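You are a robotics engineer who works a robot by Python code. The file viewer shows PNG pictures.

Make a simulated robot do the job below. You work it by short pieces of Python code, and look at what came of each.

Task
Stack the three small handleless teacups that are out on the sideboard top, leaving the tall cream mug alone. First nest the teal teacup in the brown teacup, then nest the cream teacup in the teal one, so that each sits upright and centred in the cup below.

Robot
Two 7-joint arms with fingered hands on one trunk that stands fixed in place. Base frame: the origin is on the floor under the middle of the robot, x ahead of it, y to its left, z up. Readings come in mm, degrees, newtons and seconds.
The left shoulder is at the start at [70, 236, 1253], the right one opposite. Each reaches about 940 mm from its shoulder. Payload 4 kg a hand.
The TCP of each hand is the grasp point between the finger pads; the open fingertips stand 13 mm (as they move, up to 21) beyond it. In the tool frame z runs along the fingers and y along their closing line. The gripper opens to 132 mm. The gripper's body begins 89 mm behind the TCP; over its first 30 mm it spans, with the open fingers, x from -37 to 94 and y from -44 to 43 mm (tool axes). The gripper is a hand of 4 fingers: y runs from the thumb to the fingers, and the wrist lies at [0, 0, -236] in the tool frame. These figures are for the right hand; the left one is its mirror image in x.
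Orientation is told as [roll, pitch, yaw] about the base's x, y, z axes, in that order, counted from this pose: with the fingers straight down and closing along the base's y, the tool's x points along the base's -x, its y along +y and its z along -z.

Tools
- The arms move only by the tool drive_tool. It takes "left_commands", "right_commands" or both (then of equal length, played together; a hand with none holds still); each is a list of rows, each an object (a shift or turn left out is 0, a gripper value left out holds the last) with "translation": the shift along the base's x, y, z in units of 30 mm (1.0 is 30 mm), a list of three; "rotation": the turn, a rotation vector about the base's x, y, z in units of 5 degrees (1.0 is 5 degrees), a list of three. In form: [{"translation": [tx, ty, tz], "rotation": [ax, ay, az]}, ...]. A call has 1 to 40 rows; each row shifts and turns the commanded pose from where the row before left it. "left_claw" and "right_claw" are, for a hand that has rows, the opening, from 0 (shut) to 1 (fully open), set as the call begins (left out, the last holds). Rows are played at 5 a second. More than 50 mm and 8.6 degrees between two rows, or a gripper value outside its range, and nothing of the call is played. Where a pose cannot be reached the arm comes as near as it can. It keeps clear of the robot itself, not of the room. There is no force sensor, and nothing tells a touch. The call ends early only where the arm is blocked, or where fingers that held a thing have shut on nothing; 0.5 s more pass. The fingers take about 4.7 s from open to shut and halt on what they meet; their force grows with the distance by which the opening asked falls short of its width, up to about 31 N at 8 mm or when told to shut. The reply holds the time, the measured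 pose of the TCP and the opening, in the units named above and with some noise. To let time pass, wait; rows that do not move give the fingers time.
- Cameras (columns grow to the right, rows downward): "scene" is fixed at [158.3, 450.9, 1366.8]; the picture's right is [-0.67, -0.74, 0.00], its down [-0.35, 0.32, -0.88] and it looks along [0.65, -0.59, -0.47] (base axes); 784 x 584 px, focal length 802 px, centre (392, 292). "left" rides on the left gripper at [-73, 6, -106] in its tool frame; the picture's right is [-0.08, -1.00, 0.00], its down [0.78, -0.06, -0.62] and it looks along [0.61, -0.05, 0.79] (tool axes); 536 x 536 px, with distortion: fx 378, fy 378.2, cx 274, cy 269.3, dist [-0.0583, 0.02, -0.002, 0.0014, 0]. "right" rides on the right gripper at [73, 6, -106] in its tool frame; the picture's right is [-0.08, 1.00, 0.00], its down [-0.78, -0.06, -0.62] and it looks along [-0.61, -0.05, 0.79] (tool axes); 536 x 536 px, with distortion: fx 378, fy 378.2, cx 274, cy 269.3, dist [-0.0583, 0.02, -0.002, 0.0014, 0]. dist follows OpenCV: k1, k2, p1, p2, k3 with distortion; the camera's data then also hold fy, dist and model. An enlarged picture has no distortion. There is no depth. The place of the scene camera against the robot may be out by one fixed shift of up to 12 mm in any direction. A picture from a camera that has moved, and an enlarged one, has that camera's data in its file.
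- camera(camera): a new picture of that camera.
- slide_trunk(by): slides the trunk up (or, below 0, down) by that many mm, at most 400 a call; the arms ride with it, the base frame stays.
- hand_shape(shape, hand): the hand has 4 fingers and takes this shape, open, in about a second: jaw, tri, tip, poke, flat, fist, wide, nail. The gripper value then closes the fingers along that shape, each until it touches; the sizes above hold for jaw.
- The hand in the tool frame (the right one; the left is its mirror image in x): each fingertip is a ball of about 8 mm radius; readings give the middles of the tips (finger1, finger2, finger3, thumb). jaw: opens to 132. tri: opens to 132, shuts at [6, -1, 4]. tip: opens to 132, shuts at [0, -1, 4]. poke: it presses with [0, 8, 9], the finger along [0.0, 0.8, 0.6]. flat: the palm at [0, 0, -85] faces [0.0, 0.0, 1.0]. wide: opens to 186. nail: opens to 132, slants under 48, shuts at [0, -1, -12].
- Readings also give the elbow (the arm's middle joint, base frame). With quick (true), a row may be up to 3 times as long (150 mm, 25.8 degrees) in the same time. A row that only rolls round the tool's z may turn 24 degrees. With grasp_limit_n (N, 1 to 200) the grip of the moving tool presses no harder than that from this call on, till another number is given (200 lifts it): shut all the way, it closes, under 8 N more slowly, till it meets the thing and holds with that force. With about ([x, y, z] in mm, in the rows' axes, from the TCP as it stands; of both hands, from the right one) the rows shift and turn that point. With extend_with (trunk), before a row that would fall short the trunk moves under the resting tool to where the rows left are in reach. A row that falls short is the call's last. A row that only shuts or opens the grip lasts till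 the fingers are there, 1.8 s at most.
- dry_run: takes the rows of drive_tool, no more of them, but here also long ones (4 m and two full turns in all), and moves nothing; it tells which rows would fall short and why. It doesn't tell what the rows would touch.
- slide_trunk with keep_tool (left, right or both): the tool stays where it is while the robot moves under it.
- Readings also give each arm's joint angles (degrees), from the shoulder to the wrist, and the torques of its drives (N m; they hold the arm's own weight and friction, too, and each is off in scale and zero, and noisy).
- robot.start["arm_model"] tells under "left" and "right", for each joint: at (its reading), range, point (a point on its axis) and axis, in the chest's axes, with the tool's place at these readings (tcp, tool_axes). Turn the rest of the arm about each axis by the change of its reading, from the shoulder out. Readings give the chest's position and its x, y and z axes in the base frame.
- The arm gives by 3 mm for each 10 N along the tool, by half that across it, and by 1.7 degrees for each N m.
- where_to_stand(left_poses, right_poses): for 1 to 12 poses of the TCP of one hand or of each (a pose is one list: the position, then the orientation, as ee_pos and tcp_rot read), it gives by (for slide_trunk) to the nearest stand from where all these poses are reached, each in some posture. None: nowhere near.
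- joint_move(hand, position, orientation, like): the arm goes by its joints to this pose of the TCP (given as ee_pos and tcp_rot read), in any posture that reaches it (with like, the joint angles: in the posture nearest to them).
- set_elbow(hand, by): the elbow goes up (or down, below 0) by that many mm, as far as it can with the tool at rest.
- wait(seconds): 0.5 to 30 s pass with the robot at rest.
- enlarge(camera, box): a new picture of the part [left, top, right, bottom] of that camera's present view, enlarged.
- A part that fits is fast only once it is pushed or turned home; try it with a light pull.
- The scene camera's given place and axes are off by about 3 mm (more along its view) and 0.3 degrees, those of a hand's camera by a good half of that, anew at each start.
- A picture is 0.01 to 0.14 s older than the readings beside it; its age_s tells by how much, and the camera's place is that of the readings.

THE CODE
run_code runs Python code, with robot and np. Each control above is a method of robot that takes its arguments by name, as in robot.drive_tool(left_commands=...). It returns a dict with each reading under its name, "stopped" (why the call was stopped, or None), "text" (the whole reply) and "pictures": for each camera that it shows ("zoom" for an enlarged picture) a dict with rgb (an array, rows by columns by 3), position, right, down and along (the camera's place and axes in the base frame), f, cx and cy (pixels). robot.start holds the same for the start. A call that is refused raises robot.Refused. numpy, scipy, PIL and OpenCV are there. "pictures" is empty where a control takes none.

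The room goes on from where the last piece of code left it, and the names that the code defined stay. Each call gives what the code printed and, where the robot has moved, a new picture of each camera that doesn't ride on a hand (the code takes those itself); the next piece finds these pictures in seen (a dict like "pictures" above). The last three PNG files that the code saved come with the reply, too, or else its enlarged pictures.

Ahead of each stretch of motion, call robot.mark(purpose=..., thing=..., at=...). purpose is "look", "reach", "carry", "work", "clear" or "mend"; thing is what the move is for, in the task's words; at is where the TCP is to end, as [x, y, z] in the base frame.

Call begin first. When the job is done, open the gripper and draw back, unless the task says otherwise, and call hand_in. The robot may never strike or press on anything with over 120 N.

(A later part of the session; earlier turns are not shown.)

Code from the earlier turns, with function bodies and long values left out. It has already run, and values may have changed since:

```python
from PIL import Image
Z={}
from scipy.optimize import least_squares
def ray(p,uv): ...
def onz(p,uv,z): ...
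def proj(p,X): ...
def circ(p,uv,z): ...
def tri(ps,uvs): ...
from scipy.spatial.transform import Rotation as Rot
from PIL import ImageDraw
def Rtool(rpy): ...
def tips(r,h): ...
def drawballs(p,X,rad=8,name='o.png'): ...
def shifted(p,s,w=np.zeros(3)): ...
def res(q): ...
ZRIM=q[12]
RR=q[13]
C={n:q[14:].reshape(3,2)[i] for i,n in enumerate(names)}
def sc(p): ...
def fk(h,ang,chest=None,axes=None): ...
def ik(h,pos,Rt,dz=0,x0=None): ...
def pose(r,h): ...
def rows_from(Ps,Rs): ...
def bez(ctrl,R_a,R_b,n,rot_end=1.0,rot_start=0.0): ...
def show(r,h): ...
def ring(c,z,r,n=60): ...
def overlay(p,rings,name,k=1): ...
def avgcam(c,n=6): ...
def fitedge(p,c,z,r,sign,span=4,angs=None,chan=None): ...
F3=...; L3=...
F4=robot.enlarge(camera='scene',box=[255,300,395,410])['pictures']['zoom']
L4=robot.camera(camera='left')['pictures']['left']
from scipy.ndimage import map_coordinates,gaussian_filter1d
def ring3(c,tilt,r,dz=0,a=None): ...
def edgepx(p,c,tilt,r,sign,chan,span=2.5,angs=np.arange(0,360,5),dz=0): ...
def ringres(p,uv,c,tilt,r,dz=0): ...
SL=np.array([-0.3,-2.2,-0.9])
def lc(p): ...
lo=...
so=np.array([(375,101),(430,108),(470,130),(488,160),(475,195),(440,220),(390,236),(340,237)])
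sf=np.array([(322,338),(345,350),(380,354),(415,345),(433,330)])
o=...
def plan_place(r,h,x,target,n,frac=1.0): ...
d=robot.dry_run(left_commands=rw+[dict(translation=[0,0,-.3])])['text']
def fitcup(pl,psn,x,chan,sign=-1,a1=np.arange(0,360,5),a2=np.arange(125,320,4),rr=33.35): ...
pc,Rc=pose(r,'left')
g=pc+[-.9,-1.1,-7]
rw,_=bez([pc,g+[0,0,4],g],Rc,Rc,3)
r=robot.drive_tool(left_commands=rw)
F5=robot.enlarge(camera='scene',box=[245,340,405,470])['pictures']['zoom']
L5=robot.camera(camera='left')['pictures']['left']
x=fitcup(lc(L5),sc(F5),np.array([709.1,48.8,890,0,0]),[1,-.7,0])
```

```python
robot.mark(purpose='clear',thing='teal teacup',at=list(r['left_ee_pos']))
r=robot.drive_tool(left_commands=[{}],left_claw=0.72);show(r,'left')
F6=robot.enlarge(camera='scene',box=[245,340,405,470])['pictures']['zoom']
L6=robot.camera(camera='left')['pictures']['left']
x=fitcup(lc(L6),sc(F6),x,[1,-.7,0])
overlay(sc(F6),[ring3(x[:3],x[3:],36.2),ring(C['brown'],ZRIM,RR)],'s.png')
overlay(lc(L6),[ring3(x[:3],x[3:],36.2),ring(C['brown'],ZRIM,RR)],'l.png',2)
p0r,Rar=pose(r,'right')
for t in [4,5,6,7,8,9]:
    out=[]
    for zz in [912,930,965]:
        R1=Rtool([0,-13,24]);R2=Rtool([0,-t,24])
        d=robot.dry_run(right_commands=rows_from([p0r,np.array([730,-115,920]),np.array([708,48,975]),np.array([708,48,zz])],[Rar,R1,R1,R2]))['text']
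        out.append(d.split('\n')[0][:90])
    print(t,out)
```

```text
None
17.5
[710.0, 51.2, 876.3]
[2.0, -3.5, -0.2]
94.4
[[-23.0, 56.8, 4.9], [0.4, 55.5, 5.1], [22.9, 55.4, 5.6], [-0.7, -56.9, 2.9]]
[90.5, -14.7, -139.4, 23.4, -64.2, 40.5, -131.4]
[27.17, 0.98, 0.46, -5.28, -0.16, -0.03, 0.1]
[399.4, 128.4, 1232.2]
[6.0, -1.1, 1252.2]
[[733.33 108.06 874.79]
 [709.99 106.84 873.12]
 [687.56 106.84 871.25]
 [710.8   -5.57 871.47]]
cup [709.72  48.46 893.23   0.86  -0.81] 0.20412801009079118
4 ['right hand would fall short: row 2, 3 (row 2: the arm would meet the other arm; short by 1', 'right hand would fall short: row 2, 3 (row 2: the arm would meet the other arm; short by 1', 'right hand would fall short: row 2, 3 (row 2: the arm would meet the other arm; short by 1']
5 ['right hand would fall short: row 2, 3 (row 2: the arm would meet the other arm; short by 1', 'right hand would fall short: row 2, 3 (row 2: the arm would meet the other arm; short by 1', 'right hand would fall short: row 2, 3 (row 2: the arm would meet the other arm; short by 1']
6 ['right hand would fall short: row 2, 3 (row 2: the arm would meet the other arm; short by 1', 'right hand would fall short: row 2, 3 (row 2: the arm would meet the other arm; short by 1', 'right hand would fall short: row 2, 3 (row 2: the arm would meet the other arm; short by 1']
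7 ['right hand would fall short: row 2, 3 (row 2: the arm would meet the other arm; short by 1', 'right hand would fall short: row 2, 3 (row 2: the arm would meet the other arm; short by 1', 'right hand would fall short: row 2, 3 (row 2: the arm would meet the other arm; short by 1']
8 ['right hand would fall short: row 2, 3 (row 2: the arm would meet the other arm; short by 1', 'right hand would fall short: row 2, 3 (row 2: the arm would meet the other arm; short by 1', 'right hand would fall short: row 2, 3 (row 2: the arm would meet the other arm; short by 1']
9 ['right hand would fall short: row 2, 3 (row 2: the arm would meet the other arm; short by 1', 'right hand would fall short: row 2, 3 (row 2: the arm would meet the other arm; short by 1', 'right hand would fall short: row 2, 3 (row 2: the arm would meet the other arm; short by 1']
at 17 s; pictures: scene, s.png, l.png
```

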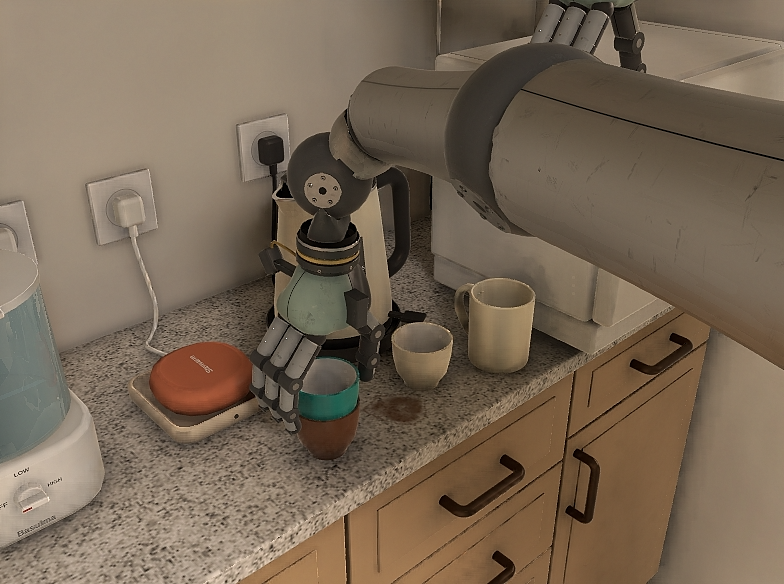

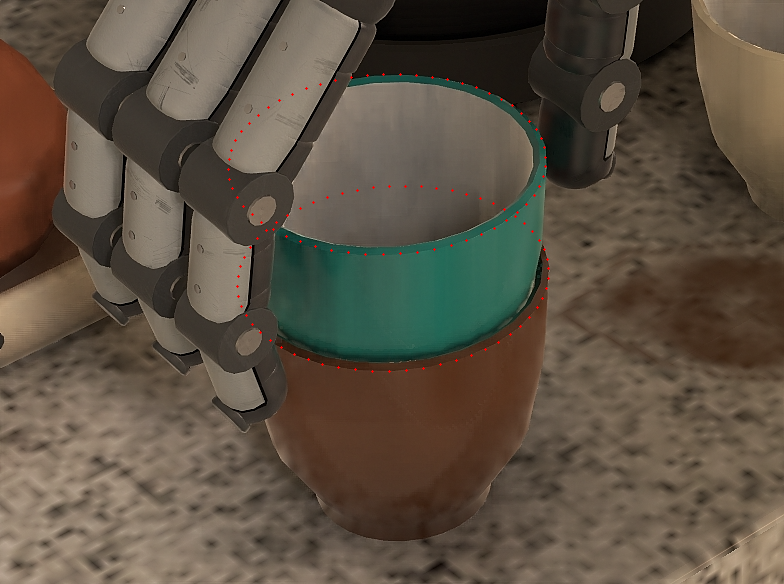

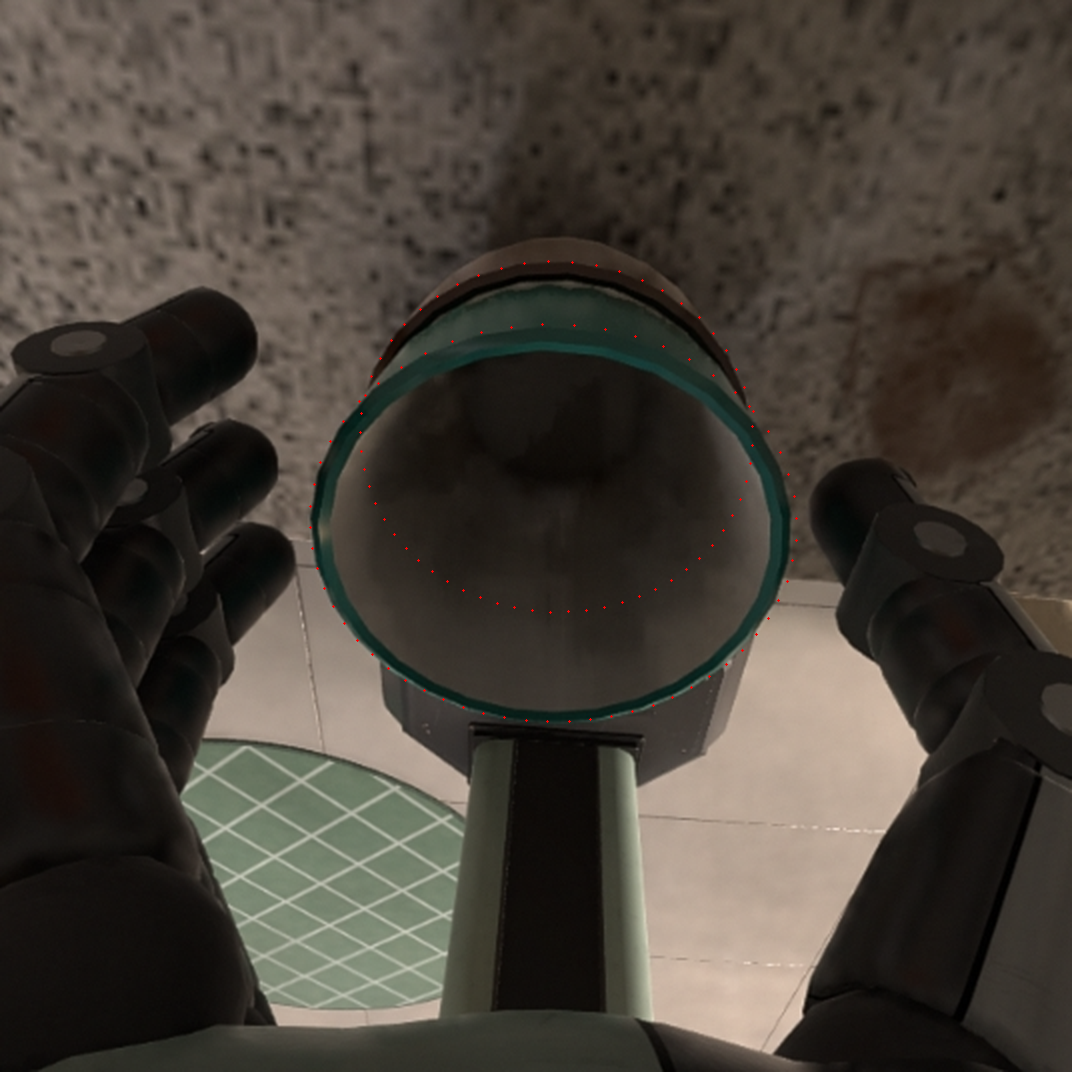

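```python
pl,Rl=pose(r,'left');p0r,Rar=pose(r,'right')
homeL=np.array([580,265,1110.])
rwl,Psl=bez([pl,pl+[-5,0,130],[650,150,1070],homeL],Rl,Rtool([0,-8,0]),17,1.0,0.15)
RRt=Rtool([0,-13,24])
prer=np.array([730.4,-115,922])
rwr,Psr=bez([p0r,[660,-130,1090],[728,-115,1020],prer],Rar,RRt,17,0.8)
print(Psl.round(),Psr.round(),sep='\n')
for t in [4,5,6,7,8,9]:
    out=[]
    for zz in [912,930]:
        R2=Rtool([0,-t,24])
        ex=rows_from([prer,prer-[0,0,66],prer+[0,0,40],np.array([708,48,975]),np.array([708,48,zz])],[RRt]*4+[R2])
        d=robot.dry_run(right_commands=rwr+ex,left_commands=rwl+[{}]*4)['text']
        out.append(d.split('\n')[0][:160])
    print(t,out)
```

```text
[[ 710.   51.  876.]
 [ 710.   51.  884.]
 [ 709.   52.  898.]
 [ 707.   54.  915.]
 [ 704.   59.  936.]
 [ 698.   67.  958.]
 [ 691.   78.  981.]
 [ 682.   94. 1003.]
 [ 671.  112. 1024.]
 [ 659.  132. 1042.]
 [ 646.  154. 1057.]
 [ 634.  175. 1071.]
 [ 621.  196. 1082.]
 [ 610.  216. 1091.]
 [ 599.  233. 1098.]
 [ 591.  247. 1104.]
 [ 584.  258. 1108.]
 [ 580.  265. 1110.]]
[[ 595. -197. 1158.]
 [ 598. -194. 1154.]
 [ 604. -188. 1148.]
 [ 613. -180. 1139.]
 [ 623. -171. 1128.]
 [ 635. -162. 1116.]
 [ 648. -153. 1101.]
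 [ 661. -144. 1085.]
 [ 675. -137. 1067.]
 [ 688. -130. 1048.]
 [ 700. -125. 1029.]
 [ 710. -121. 1008.]
 [ 718. -118.  989.]
 [ 724. -117.  970.]
 [ 727. -116.  953.]
 [ 729. -115.  939.]
 [ 730. -115.  929.]
 [ 730. -115.  922.]]
4 ['right hand would fall short: row 21 (row 21: joint 2, 3 at its end (1 is at the shoulder); short by 16.0 mm and 2.0 degrees; the last pose is in reach with the ', 'right hand would fall short: row 21 (row 21: joint 2, 3 at its end (1 is at the shoulder); short by 12.0 mm and 2.0 degrees; the last pose is in reach with the ']
5 ['right hand would fall short: row 21 (row 21: joint 2, 3 at its end (1 is at the shoulder); short by 11.0 mm and 2.0 degrees; the last pose is in reach with the ', 'right hand would fall short: row 21 (row 21: joint 2, 3 at its end (1 is at the shoulder); short by 7.0 mm and 1.0 degrees; the last pose is in reach with the t']
6 ['every row is in reach', 'every row is in reach']
7 ['every row is in reach', 'every row is in reach']
8 ['every row is in reach', 'every row is in reach']
9 ['every row is in reach', 'every row is in reach']
at 17 s; pictures: scene
```

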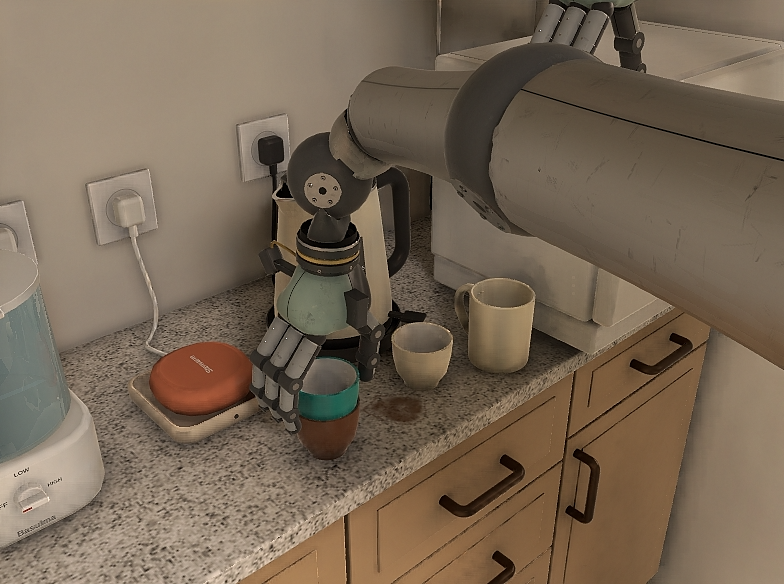

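```python
robot.mark(purpose='reach',thing='cream teacup',at=[730.4,-115,856])
r=robot.drive_tool(left_commands=rwl,right_commands=rwr,right_claw=0.72);show(r,'right');print(r['left_ee_pos'])
R1=robot.camera(camera='right')['pictures']['right']
overlay(R1,[ring(C['cream'],ZRIM,RR),ring([702,-221],895.5,39.7)],'r.png',2)
im=Image.open('r.png');d=ImageDraw.Draw(im)
for X in tips(r,'right'):
    u=(proj(R1,X)[0]+.5)*2;rr=2*8*R1['f']/((X-R1['position'])@R1['along']);d.ellipse([u[0]-rr,u[1]-rr,u[0]+rr,u[1]+rr],outline=(255,0,0))
im.save('r.png')
F7=robot.enlarge(camera='scene',box=[260,240,540,470])['pictures']['zoom']
drawballs(sc(F7),tips(r,'right'),name='s.png')
```

```text
None
22.0
[730.0, -113.6, 922.2]
[-0.1, -13.1, 23.7]
94.8
[[22.8, 54.6, 5.5], [0.4, 54.9, 4.4], [-23.5, 55.6, 4.8], [0.5, -57.4, 4.1]]
[102.2, 10.6, -124.9, 58.9, -54.7, 20.1, 31.4]
[28.85, -0.78, 6.71, -2.41, 0.49, 0.03, 0.02]
[408.7, -272.9, 1307.5]
[5.5, 0.6, 1250.8]
[[ 688.88  -72.03  911.58]
 [ 708.51  -63.08  917.73]
 [ 729.63  -53.05  922.76]
 [ 753.46 -166.    918.19]]
[582.1, 262.9, 1110.9]
s.png [449.33 222.77] 18.647623707152288
s.png [402.98 200.31] 18.55139613669287
s.png [352.95 179.91] 18.438240231467418
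s.png [496.59  90.59] 16.828386069512213
at 22 s; pictures: scene, r.png, s.png
```

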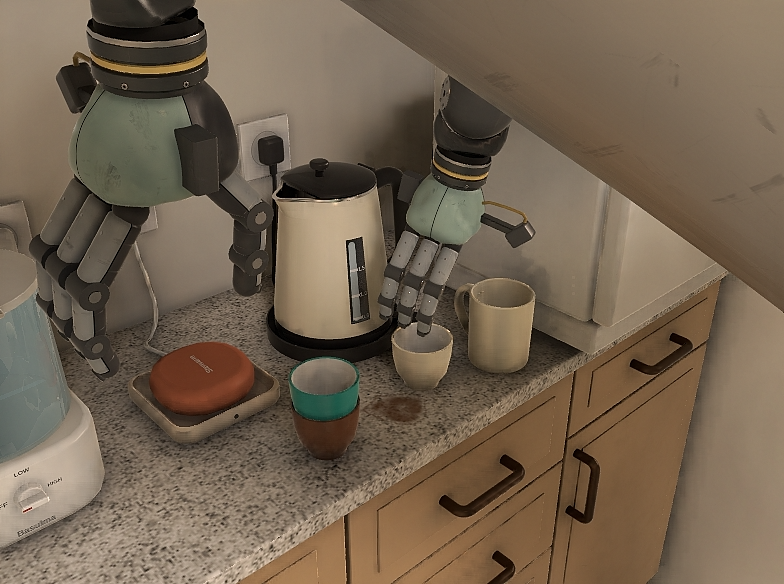

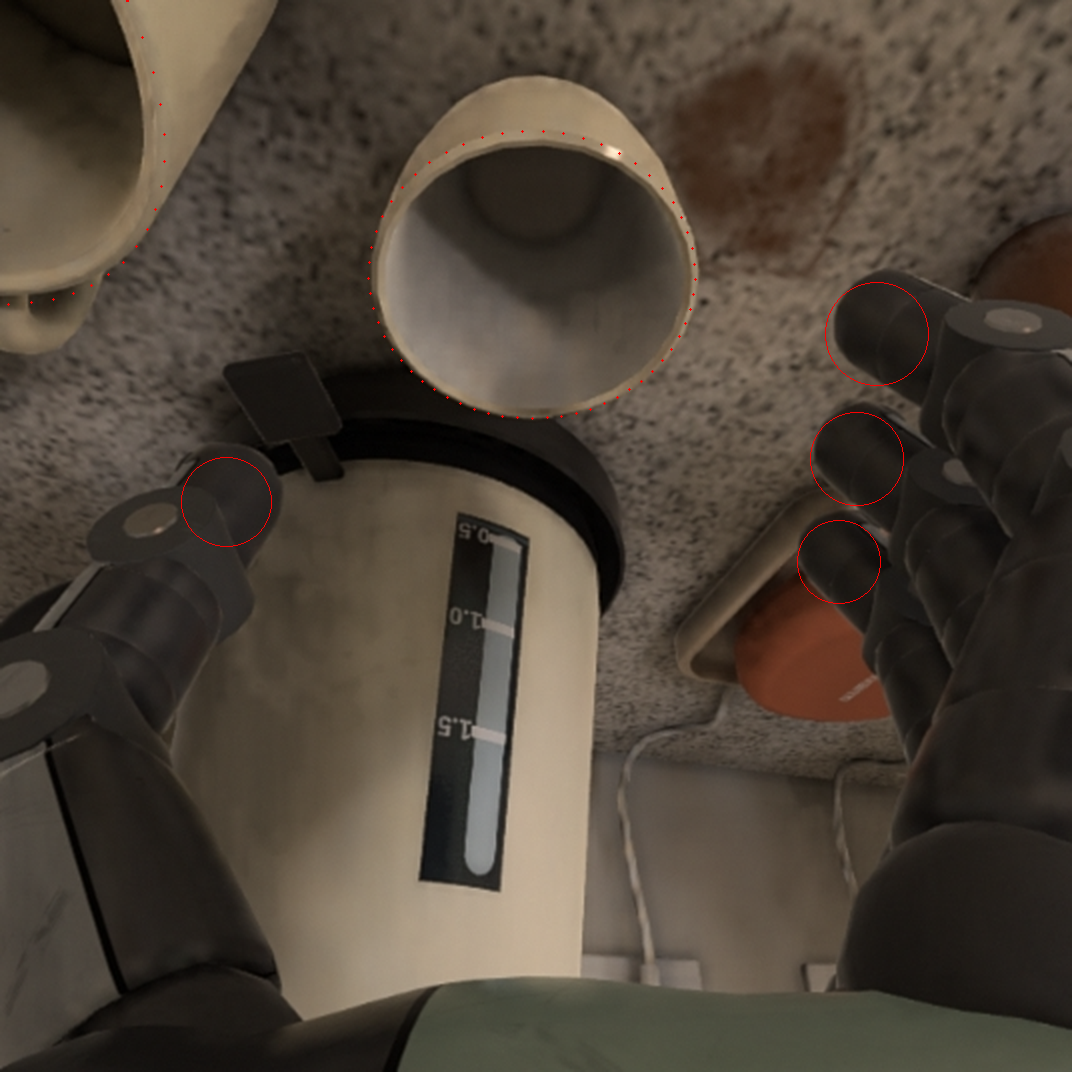

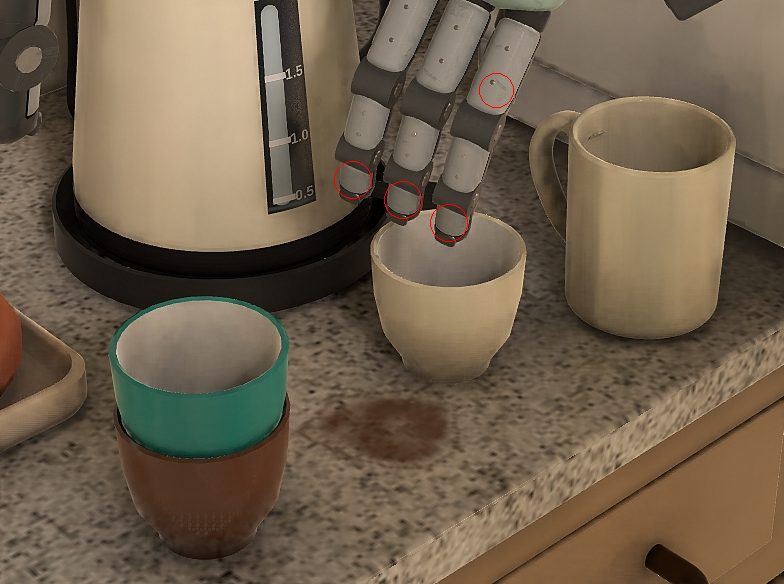

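```python
FT=robot.enlarge(camera='scene',box=[255,345,400,465])['pictures']['zoom']
e=edgepx(sc(FT),[709.1,48.6,893.3],[0,0],33.35,-1,[1,-.7,0])
o=least_squares(lambda v:np.r_[ringres(sc(FT),e,v[:3],v[3:],33.35),(v[2]-893.3)],[709.1,48.6,893.3,0,0],loss='cauchy',f_scale=.3);XT=o.x;print('teal',XT)
pc,Rc=pose(r,'right')
g=np.array([730.8,-113.6,855.3])
robot.mark(purpose='reach',thing='cream teacup',at=g.tolist())
rw,_=bez([pc,[g[0],g[1],895],g],Rc,Rc,7)
r=robot.drive_tool(right_commands=rw)
show(r,'right')
if r['stopped'] is None and np.linalg.norm(np.array(r['right_ee_pos'])-g)<4:
    r=robot.drive_tool(right_commands=[{}],right_claw=0.0,grasp_limit_n=5)
    show(r,'right')
R2=robot.camera(camera='right')['pictures']['right']
overlay(R2,[ring(C['cream'],ZRIM,RR)],'r.png',2)
F8=robot.enlarge(camera='scene',box=[340,285,510,410])['pictures']['zoom']
overlay(sc(F8),[ring(C['cream'],ZRIM,RR),ring(C['cream'],800,21.3)],'s.png')
```

```text
teal [709.45  48.83 893.33   0.06  -0.01]
None
23.7
[729.2, -112.9, 855.3]
[-0.1, -13.0, 23.7]
94.8
[[22.8, 54.6, 5.5], [0.4, 54.9, 4.4], [-23.5, 55.6, 4.8], [0.5, -57.4, 4.1]]
[94.8, 8.9, -125.8, 54.0, -50.6, 17.4, 30.0]
[29.4, 0.06, 5.74, -1.77, 0.47, -0.18, 0.12]
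[415.3, -265.2, 1264.0]
[5.6, 0.9, 1250.8]
[[ 688.07  -71.34  844.72]
 [ 707.71  -62.39  850.83]
 [ 728.83  -52.35  855.81]
 [ 752.65 -165.3   851.29]]
None
26.5
[729.3, -113.1, 855.8]
[-0.1, -13.1, 23.7]
61.0
[[22.7, 29.3, 4.8], [-0.1, 37.9, 5.6], [-23.2, 32.6, 4.9], [0.3, -45.2, 3.5]]
[94.9, 9.0, -125.8, 54.1, -50.6, 17.4, 30.1]
[29.79, -0.4, 6.0, -2.11, 0.54, -0.22, 0.13]
[415.5, -266.2, 1261.6]
[5.5, 0.9, 1250.8]
[[ 698.29  -94.72  845.93]
 [ 715.34  -77.85  850.3 ]
 [ 737.92  -73.72  856.23]
 [ 747.91 -154.3   852.4 ]]
at 27 s; pictures: scene, r.png, s.png
```

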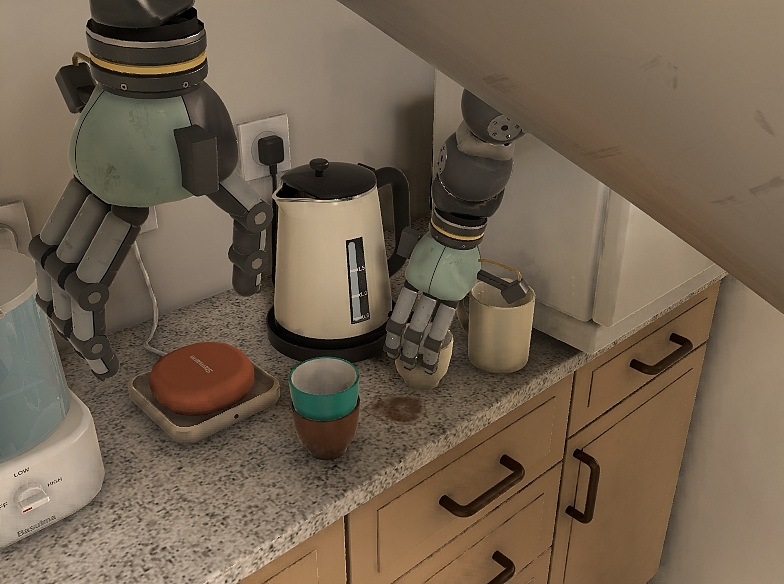

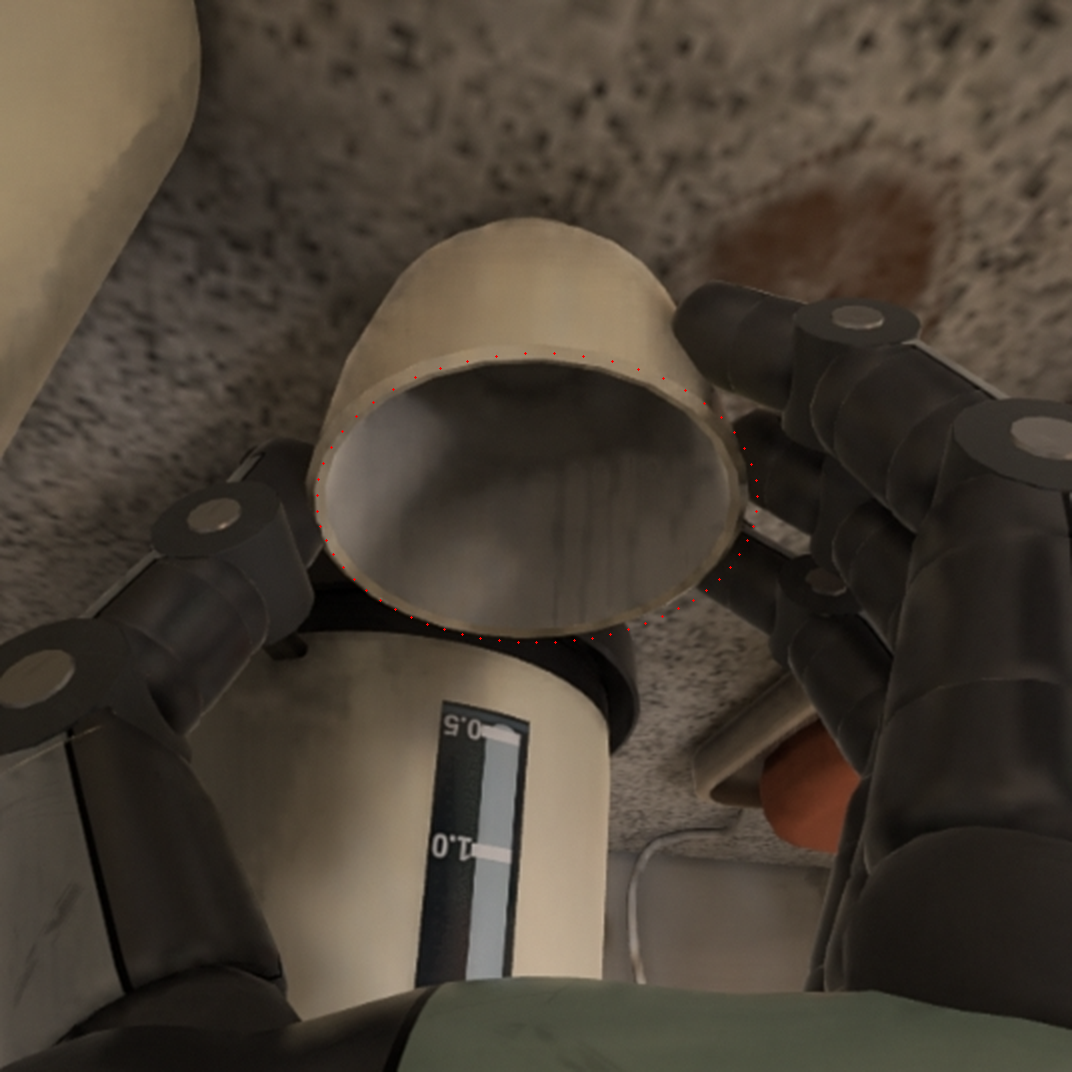

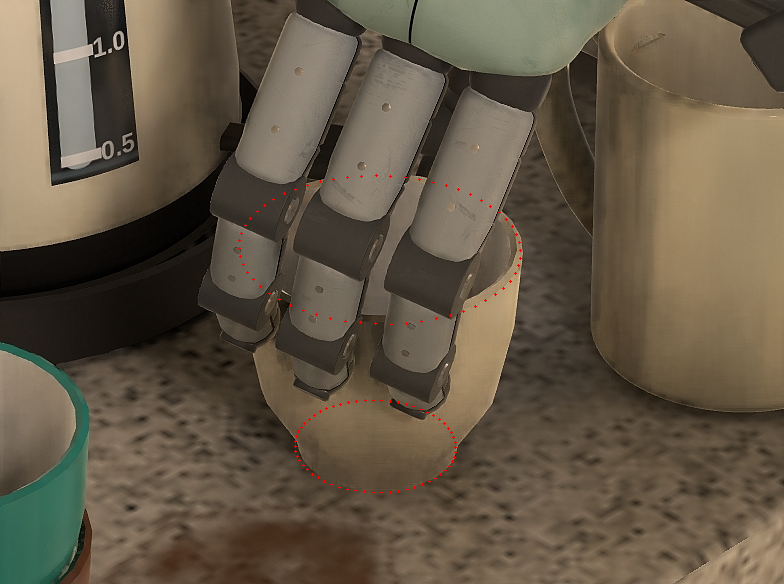

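```python
pc,Rc=pose(r,'right');gR=pc.copy()
robot.mark(purpose='carry',thing='cream teacup',at=[708,50,919])
rw=[dict(translation=[0,0,v/30]) for v in [3,6,9,10]]
r=robot.drive_tool(right_commands=rw);show(r,'right')
pc,Rc=pose(r,'right');dl=pc-gR
R3=robot.camera(camera='right')['pictures']['right']
overlay(R3,[ring(C['cream']+dl[:2],ZRIM+dl[2],RR)],'r.png',2)
F8=robot.enlarge(camera='scene',box=[340,270,510,395])['pictures']['zoom']
overlay(sc(F8),[ring(C['cream']+dl[:2],ZRIM+dl[2],RR),ring(C['cream']+dl[:2],800+dl[2],21.3)],'s.png')
```

```text
None
27.8
[730.1, -112.8, 884.3]
[-0.1, -13.2, 24.1]
61.0
[[22.7, 29.3, 4.8], [-0.1, 37.9, 5.6], [-22.9, 32.2, 5.3], [0.3, -45.2, 3.5]]
[97.8, 10.0, -124.7, 56.3, -52.8, 18.1, 29.8]
[29.58, -1.03, 5.72, -1.64, 0.59, 0.01, 0.02]
[417.1, -271.0, 1278.3]
[5.5, 1.1, 1250.8]
[[ 698.98  -94.63  874.39]
 [ 715.9   -77.64  878.81]
 [ 738.42  -73.81  884.31]
 [ 749.01 -153.87  880.9 ]]
at 28 s; pictures: scene, r.png, s.png
```

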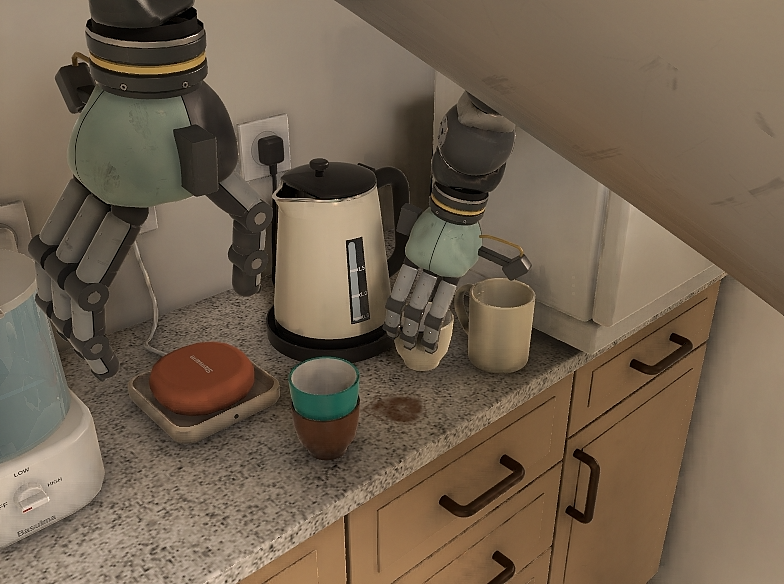

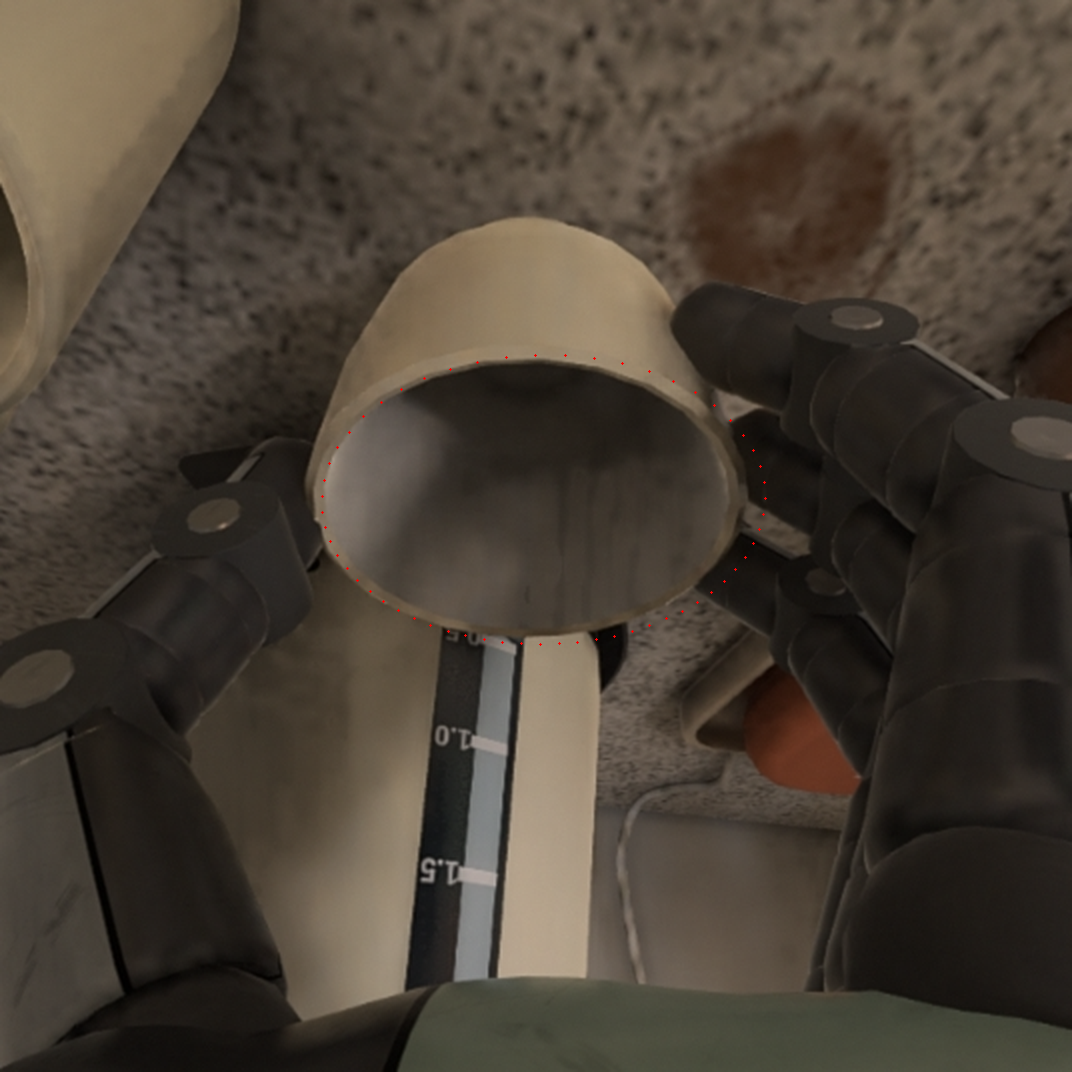

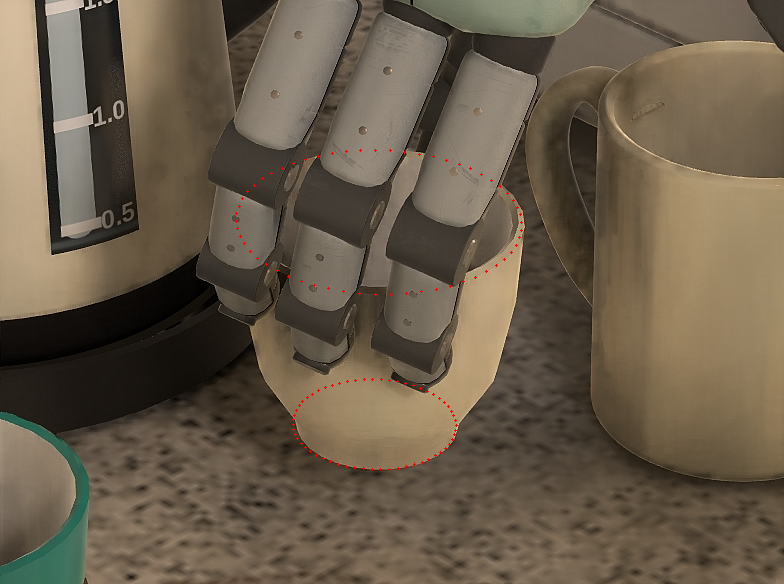

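```python
h=np.array([707.4,50.6,963.])
rw,Ps=bez([pc,pc+[-3,5,105],[712,15,1000],h],Rc,Rc,14)
print(np.c_[np.linalg.norm(Ps[:,:2]-h[:2],axis=1),Ps[:,2]-gR[2]+800].T)
d=robot.dry_run(right_commands=rw+[dict(translation=[0,0,-1.5])])['text'];print(d)
if 'every row' in d:
    r=robot.drive_tool(right_commands=rw);show(r,'right')
    pc,Rc=pose(r,'right');dl=pc-gR
    R4=robot.camera(camera='right')['pictures']['right']
    overlay(R4,[ring(C['cream']+dl[:2],ZRIM+dl[2],RR),ring3(XT[:3],XT[3:],36.2)],'r.png',2)
    F9=robot.enlarge(camera='scene',box=[240,275,420,425])['pictures']['zoom']
    overlay(sc(F9),[ring(C['cream']+dl[:2],ZRIM+dl[2],RR),ring(C['cream']+dl[:2],800+dl[2],21.3),ring3(XT[:3],XT[3:],36.2)],'s.png')
    print(C['cream']+dl[:2],ZRIM+dl[2])
```

```text
[[164.97 164.48 162.91 159.2  152.12 140.75 125.05 106.04  85.27  64.34  44.68  27.54  14.01   4.82   0.  ]
 [828.5  834.93 845.68 859.73 875.68 891.71 905.83 916.6  923.43 926.39 925.87 922.52 917.24 911.49 907.2 ]]
every row is in reach
right fingertips at the last pose, as now bent (base frame): [[675.0, 68.0, 907.0], [692.0, 86.0, 912.0], [715.0, 89.0, 918.0], [726.0, 10.0, 913.0]]
None
31.7
[707.0, 50.1, 962.8]
[-0.1, -13.2, 24.1]
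61.0
[[22.7, 29.3, 4.8], [-0.1, 37.9, 5.6], [-22.9, 32.2, 5.3], [0.3, -45.2, 3.5]]
[102.5, -9.8, -121.3, 45.1, -61.8, 24.3, 37.7]
[29.04, 2.6, 5.95, -2.67, 0.43, -0.19, 0.15]
[404.2, -149.8, 1310.7]
[5.4, 2.4, 1252.0]
[[675.88  68.27 952.89]
 [692.8   85.26 957.31]
 [715.32  89.09 962.81]
 [725.91   9.03 959.4 ]]
[709.13  48.71] 968.576925059259
at 32 s; pictures: scene, r.png, s.png
```

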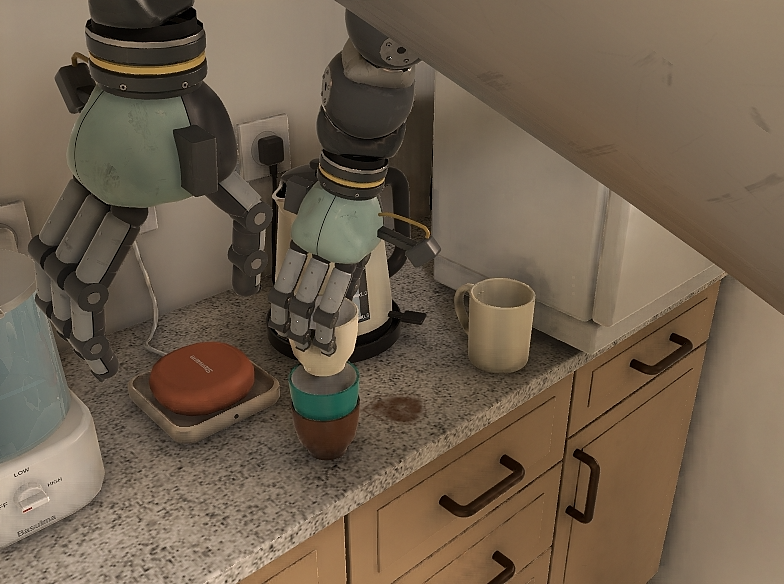

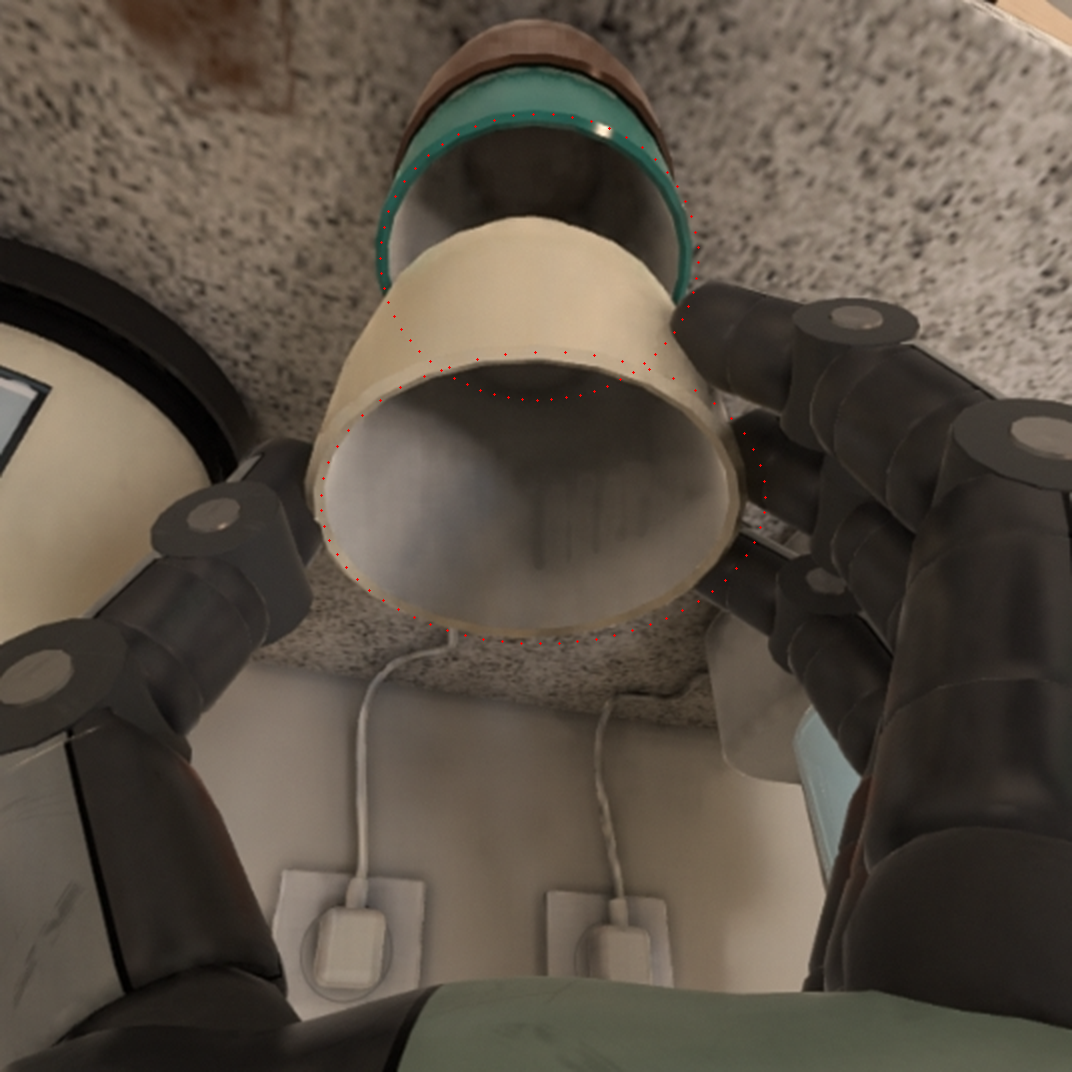

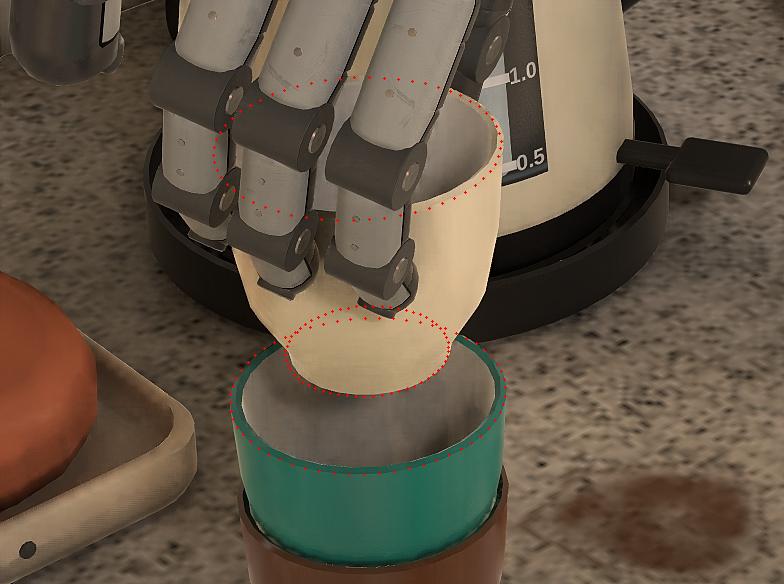

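```python
g=pc+[-0.3,1.3,-44.0]
robot.mark(purpose='carry',thing='cream teacup',at=g.tolist())
rw=[dict(translation=(np.array(v)/30).tolist()) for v in [(-.1,.4,-4),(-.2,.6,-8),(0,.3,-10),(0,0,-9),(0,0,-6),(0,0,-3.5),(0,0,-2),(0,0,-1.5)]]
r=robot.drive_tool(right_commands=rw);show(r,'right')
R5=robot.camera(camera='right')['pictures']['right']
rs=[ring(XT[:2],925,RR),ring3(XT[:3],XT[3:],36.2),ring(C['brown'],ZRIM,RR)]
overlay(R5,rs,'r.png',2)
F9=robot.enlarge(camera='scene',box=[230,310,430,470])['pictures']['zoom']
overlay(sc(F9),rs,'s.png')
```

```text
None
33.7
[706.9, 51.8, 919.1]
[-0.1, -13.2, 24.1]
61.0
[[22.7, 29.3, 4.8], [-0.1, 37.9, 5.6], [-22.9, 32.2, 5.3], [0.3, -45.2, 3.5]]
[97.7, -10.7, -122.4, 43.0, -59.2, 21.8, 37.6]
[28.36, 0.33, 5.09, -3.06, 0.51, -0.17, 0.11]
[406.1, -144.9, 1280.8]
[5.4, 2.5, 1252.0]
[[675.78  69.97 909.19]
 [692.7   86.96 913.61]
 [715.22  90.79 919.11]
 [725.81  10.73 915.7 ]]
at 34 s; pictures: scene, r.png, s.png
```

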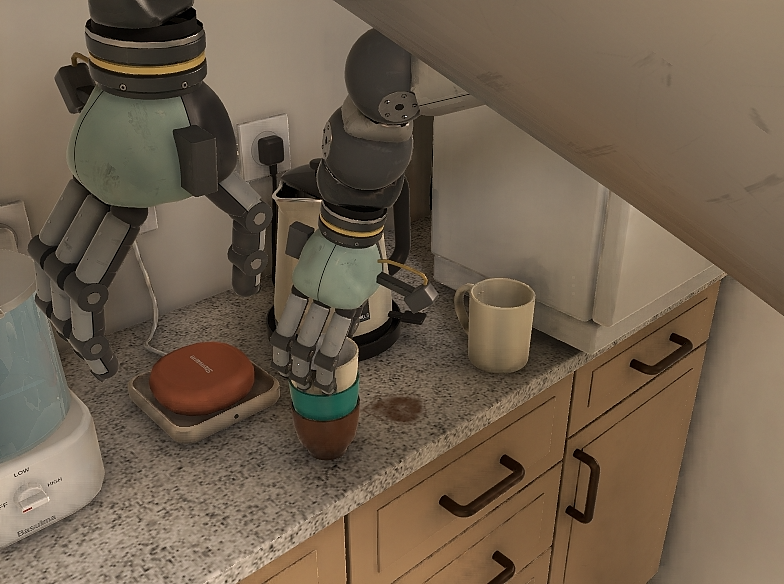

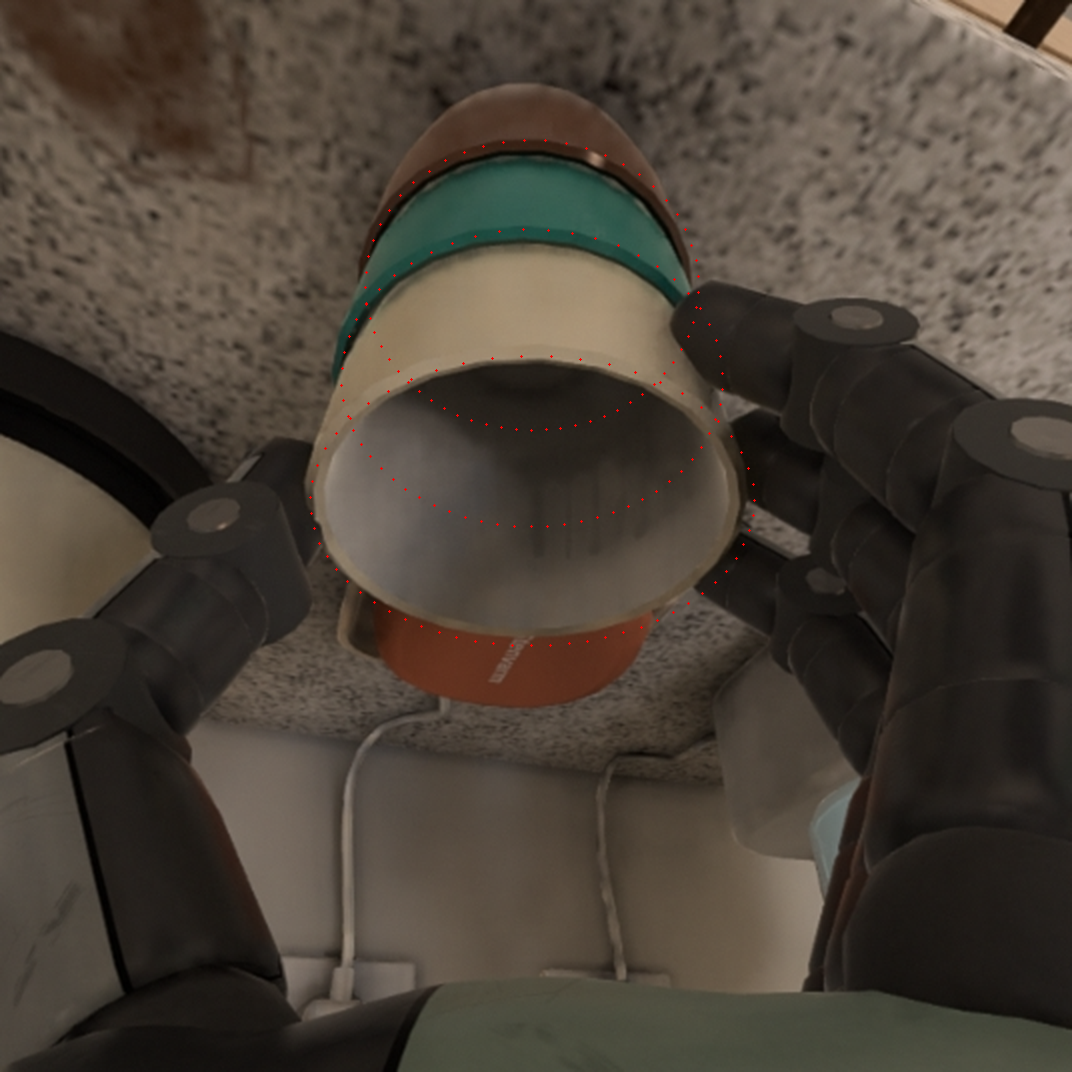

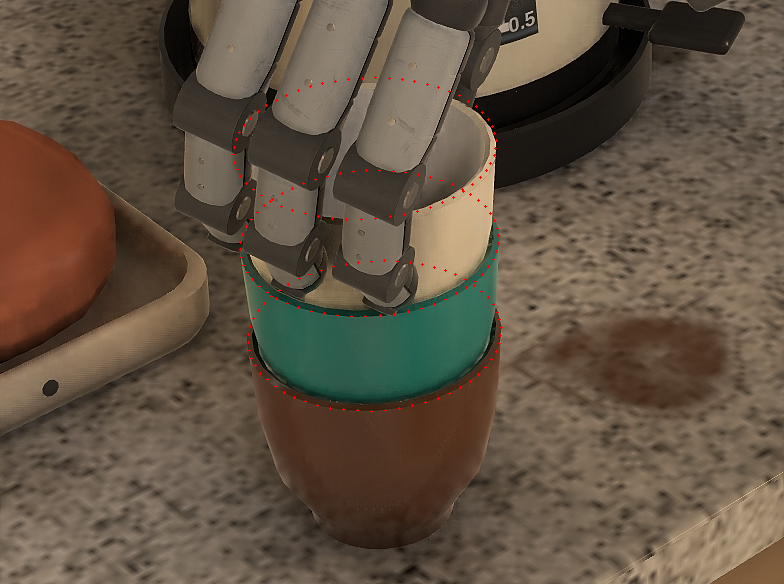

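```python
end=np.array([610,-70,1075.])
robot.mark(purpose='clear',thing='cream teacup',at=end.tolist())
r=robot.drive_tool(right_commands=[{}],right_claw=0.72);show(r,'right')
if r['right_width']>90:
    pc,Rc=pose(r,'right')
    rw,Ps=bez([pc,pc+[-3,-1,95],[665,0,1055],end],Rc,Rtool([0,-12,15]),12,1.0,0.25)
    d=robot.dry_run(right_commands=rw)['text'];print(d)
    if 'every row' in d:
        r=robot.drive_tool(right_commands=rw);show(r,'right')
FE=robot.enlarge(camera='scene',box=[235,325,415,470])['pictures']['zoom']
Image.fromarray(FE['rgb']).save('f.png')
overlay(sc(FE),rs,'s.png')
R6=robot.camera(camera='right')['pictures']['right']
overlay(R6,rs,'r.png',2)
```

```text
None
35.5
[706.8, 51.8, 919.5]
[-0.1, -13.2, 24.1]
96.3
[[22.5, 54.9, 5.5], [0.7, 55.3, 6.4], [-22.9, 55.3, 6.2], [0.7, -59.3, 4.6]]
[97.8, -10.7, -122.4, 43.0, -59.2, 21.8, 37.6]
[27.66, 0.56, 5.41, -3.14, 0.46, -0.05, 0.02]
[406.1, -144.9, 1280.8]
[5.2, 2.5, 1252.0]
[[665.56  93.48 908.91]
 [684.96 102.6  913.02]
 [705.89 111.96 918.6 ]
 [731.33  -2.2  914.96]]
every row is in reach
right fingertips at the last pose, as now bent (base frame): [[575.0, -22.0, 1063.0], [596.0, -16.0, 1068.0], [618.0, -11.0, 1073.0], [625.0, -127.0, 1070.0]]
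None
38.5
[609.6, -69.6, 1073.9]
[0.3, -12.0, 14.8]
96.3
[[22.5, 54.9, 5.5], [0.7, 55.3, 6.4], [-22.9, 55.3, 6.2], [-0.1, -57.6, 4.2]]
[120.8, 18.3, -113.4, 90.5, -69.2, 18.9, 57.8]
[23.68, -0.97, 6.54, -2.68, 0.33, -0.09, 0.11]
[367.4, -318.7, 1416.5]
[4.7, 1.4, 1253.9]
[[ 575.34  -21.84 1064.12]
 [ 596.03  -15.95 1067.78]
 [ 618.31  -10.07 1072.88]
 [ 625.31 -125.   1069.52]]
at 39 s; pictures: scene, f.png, s.png, r.png
```

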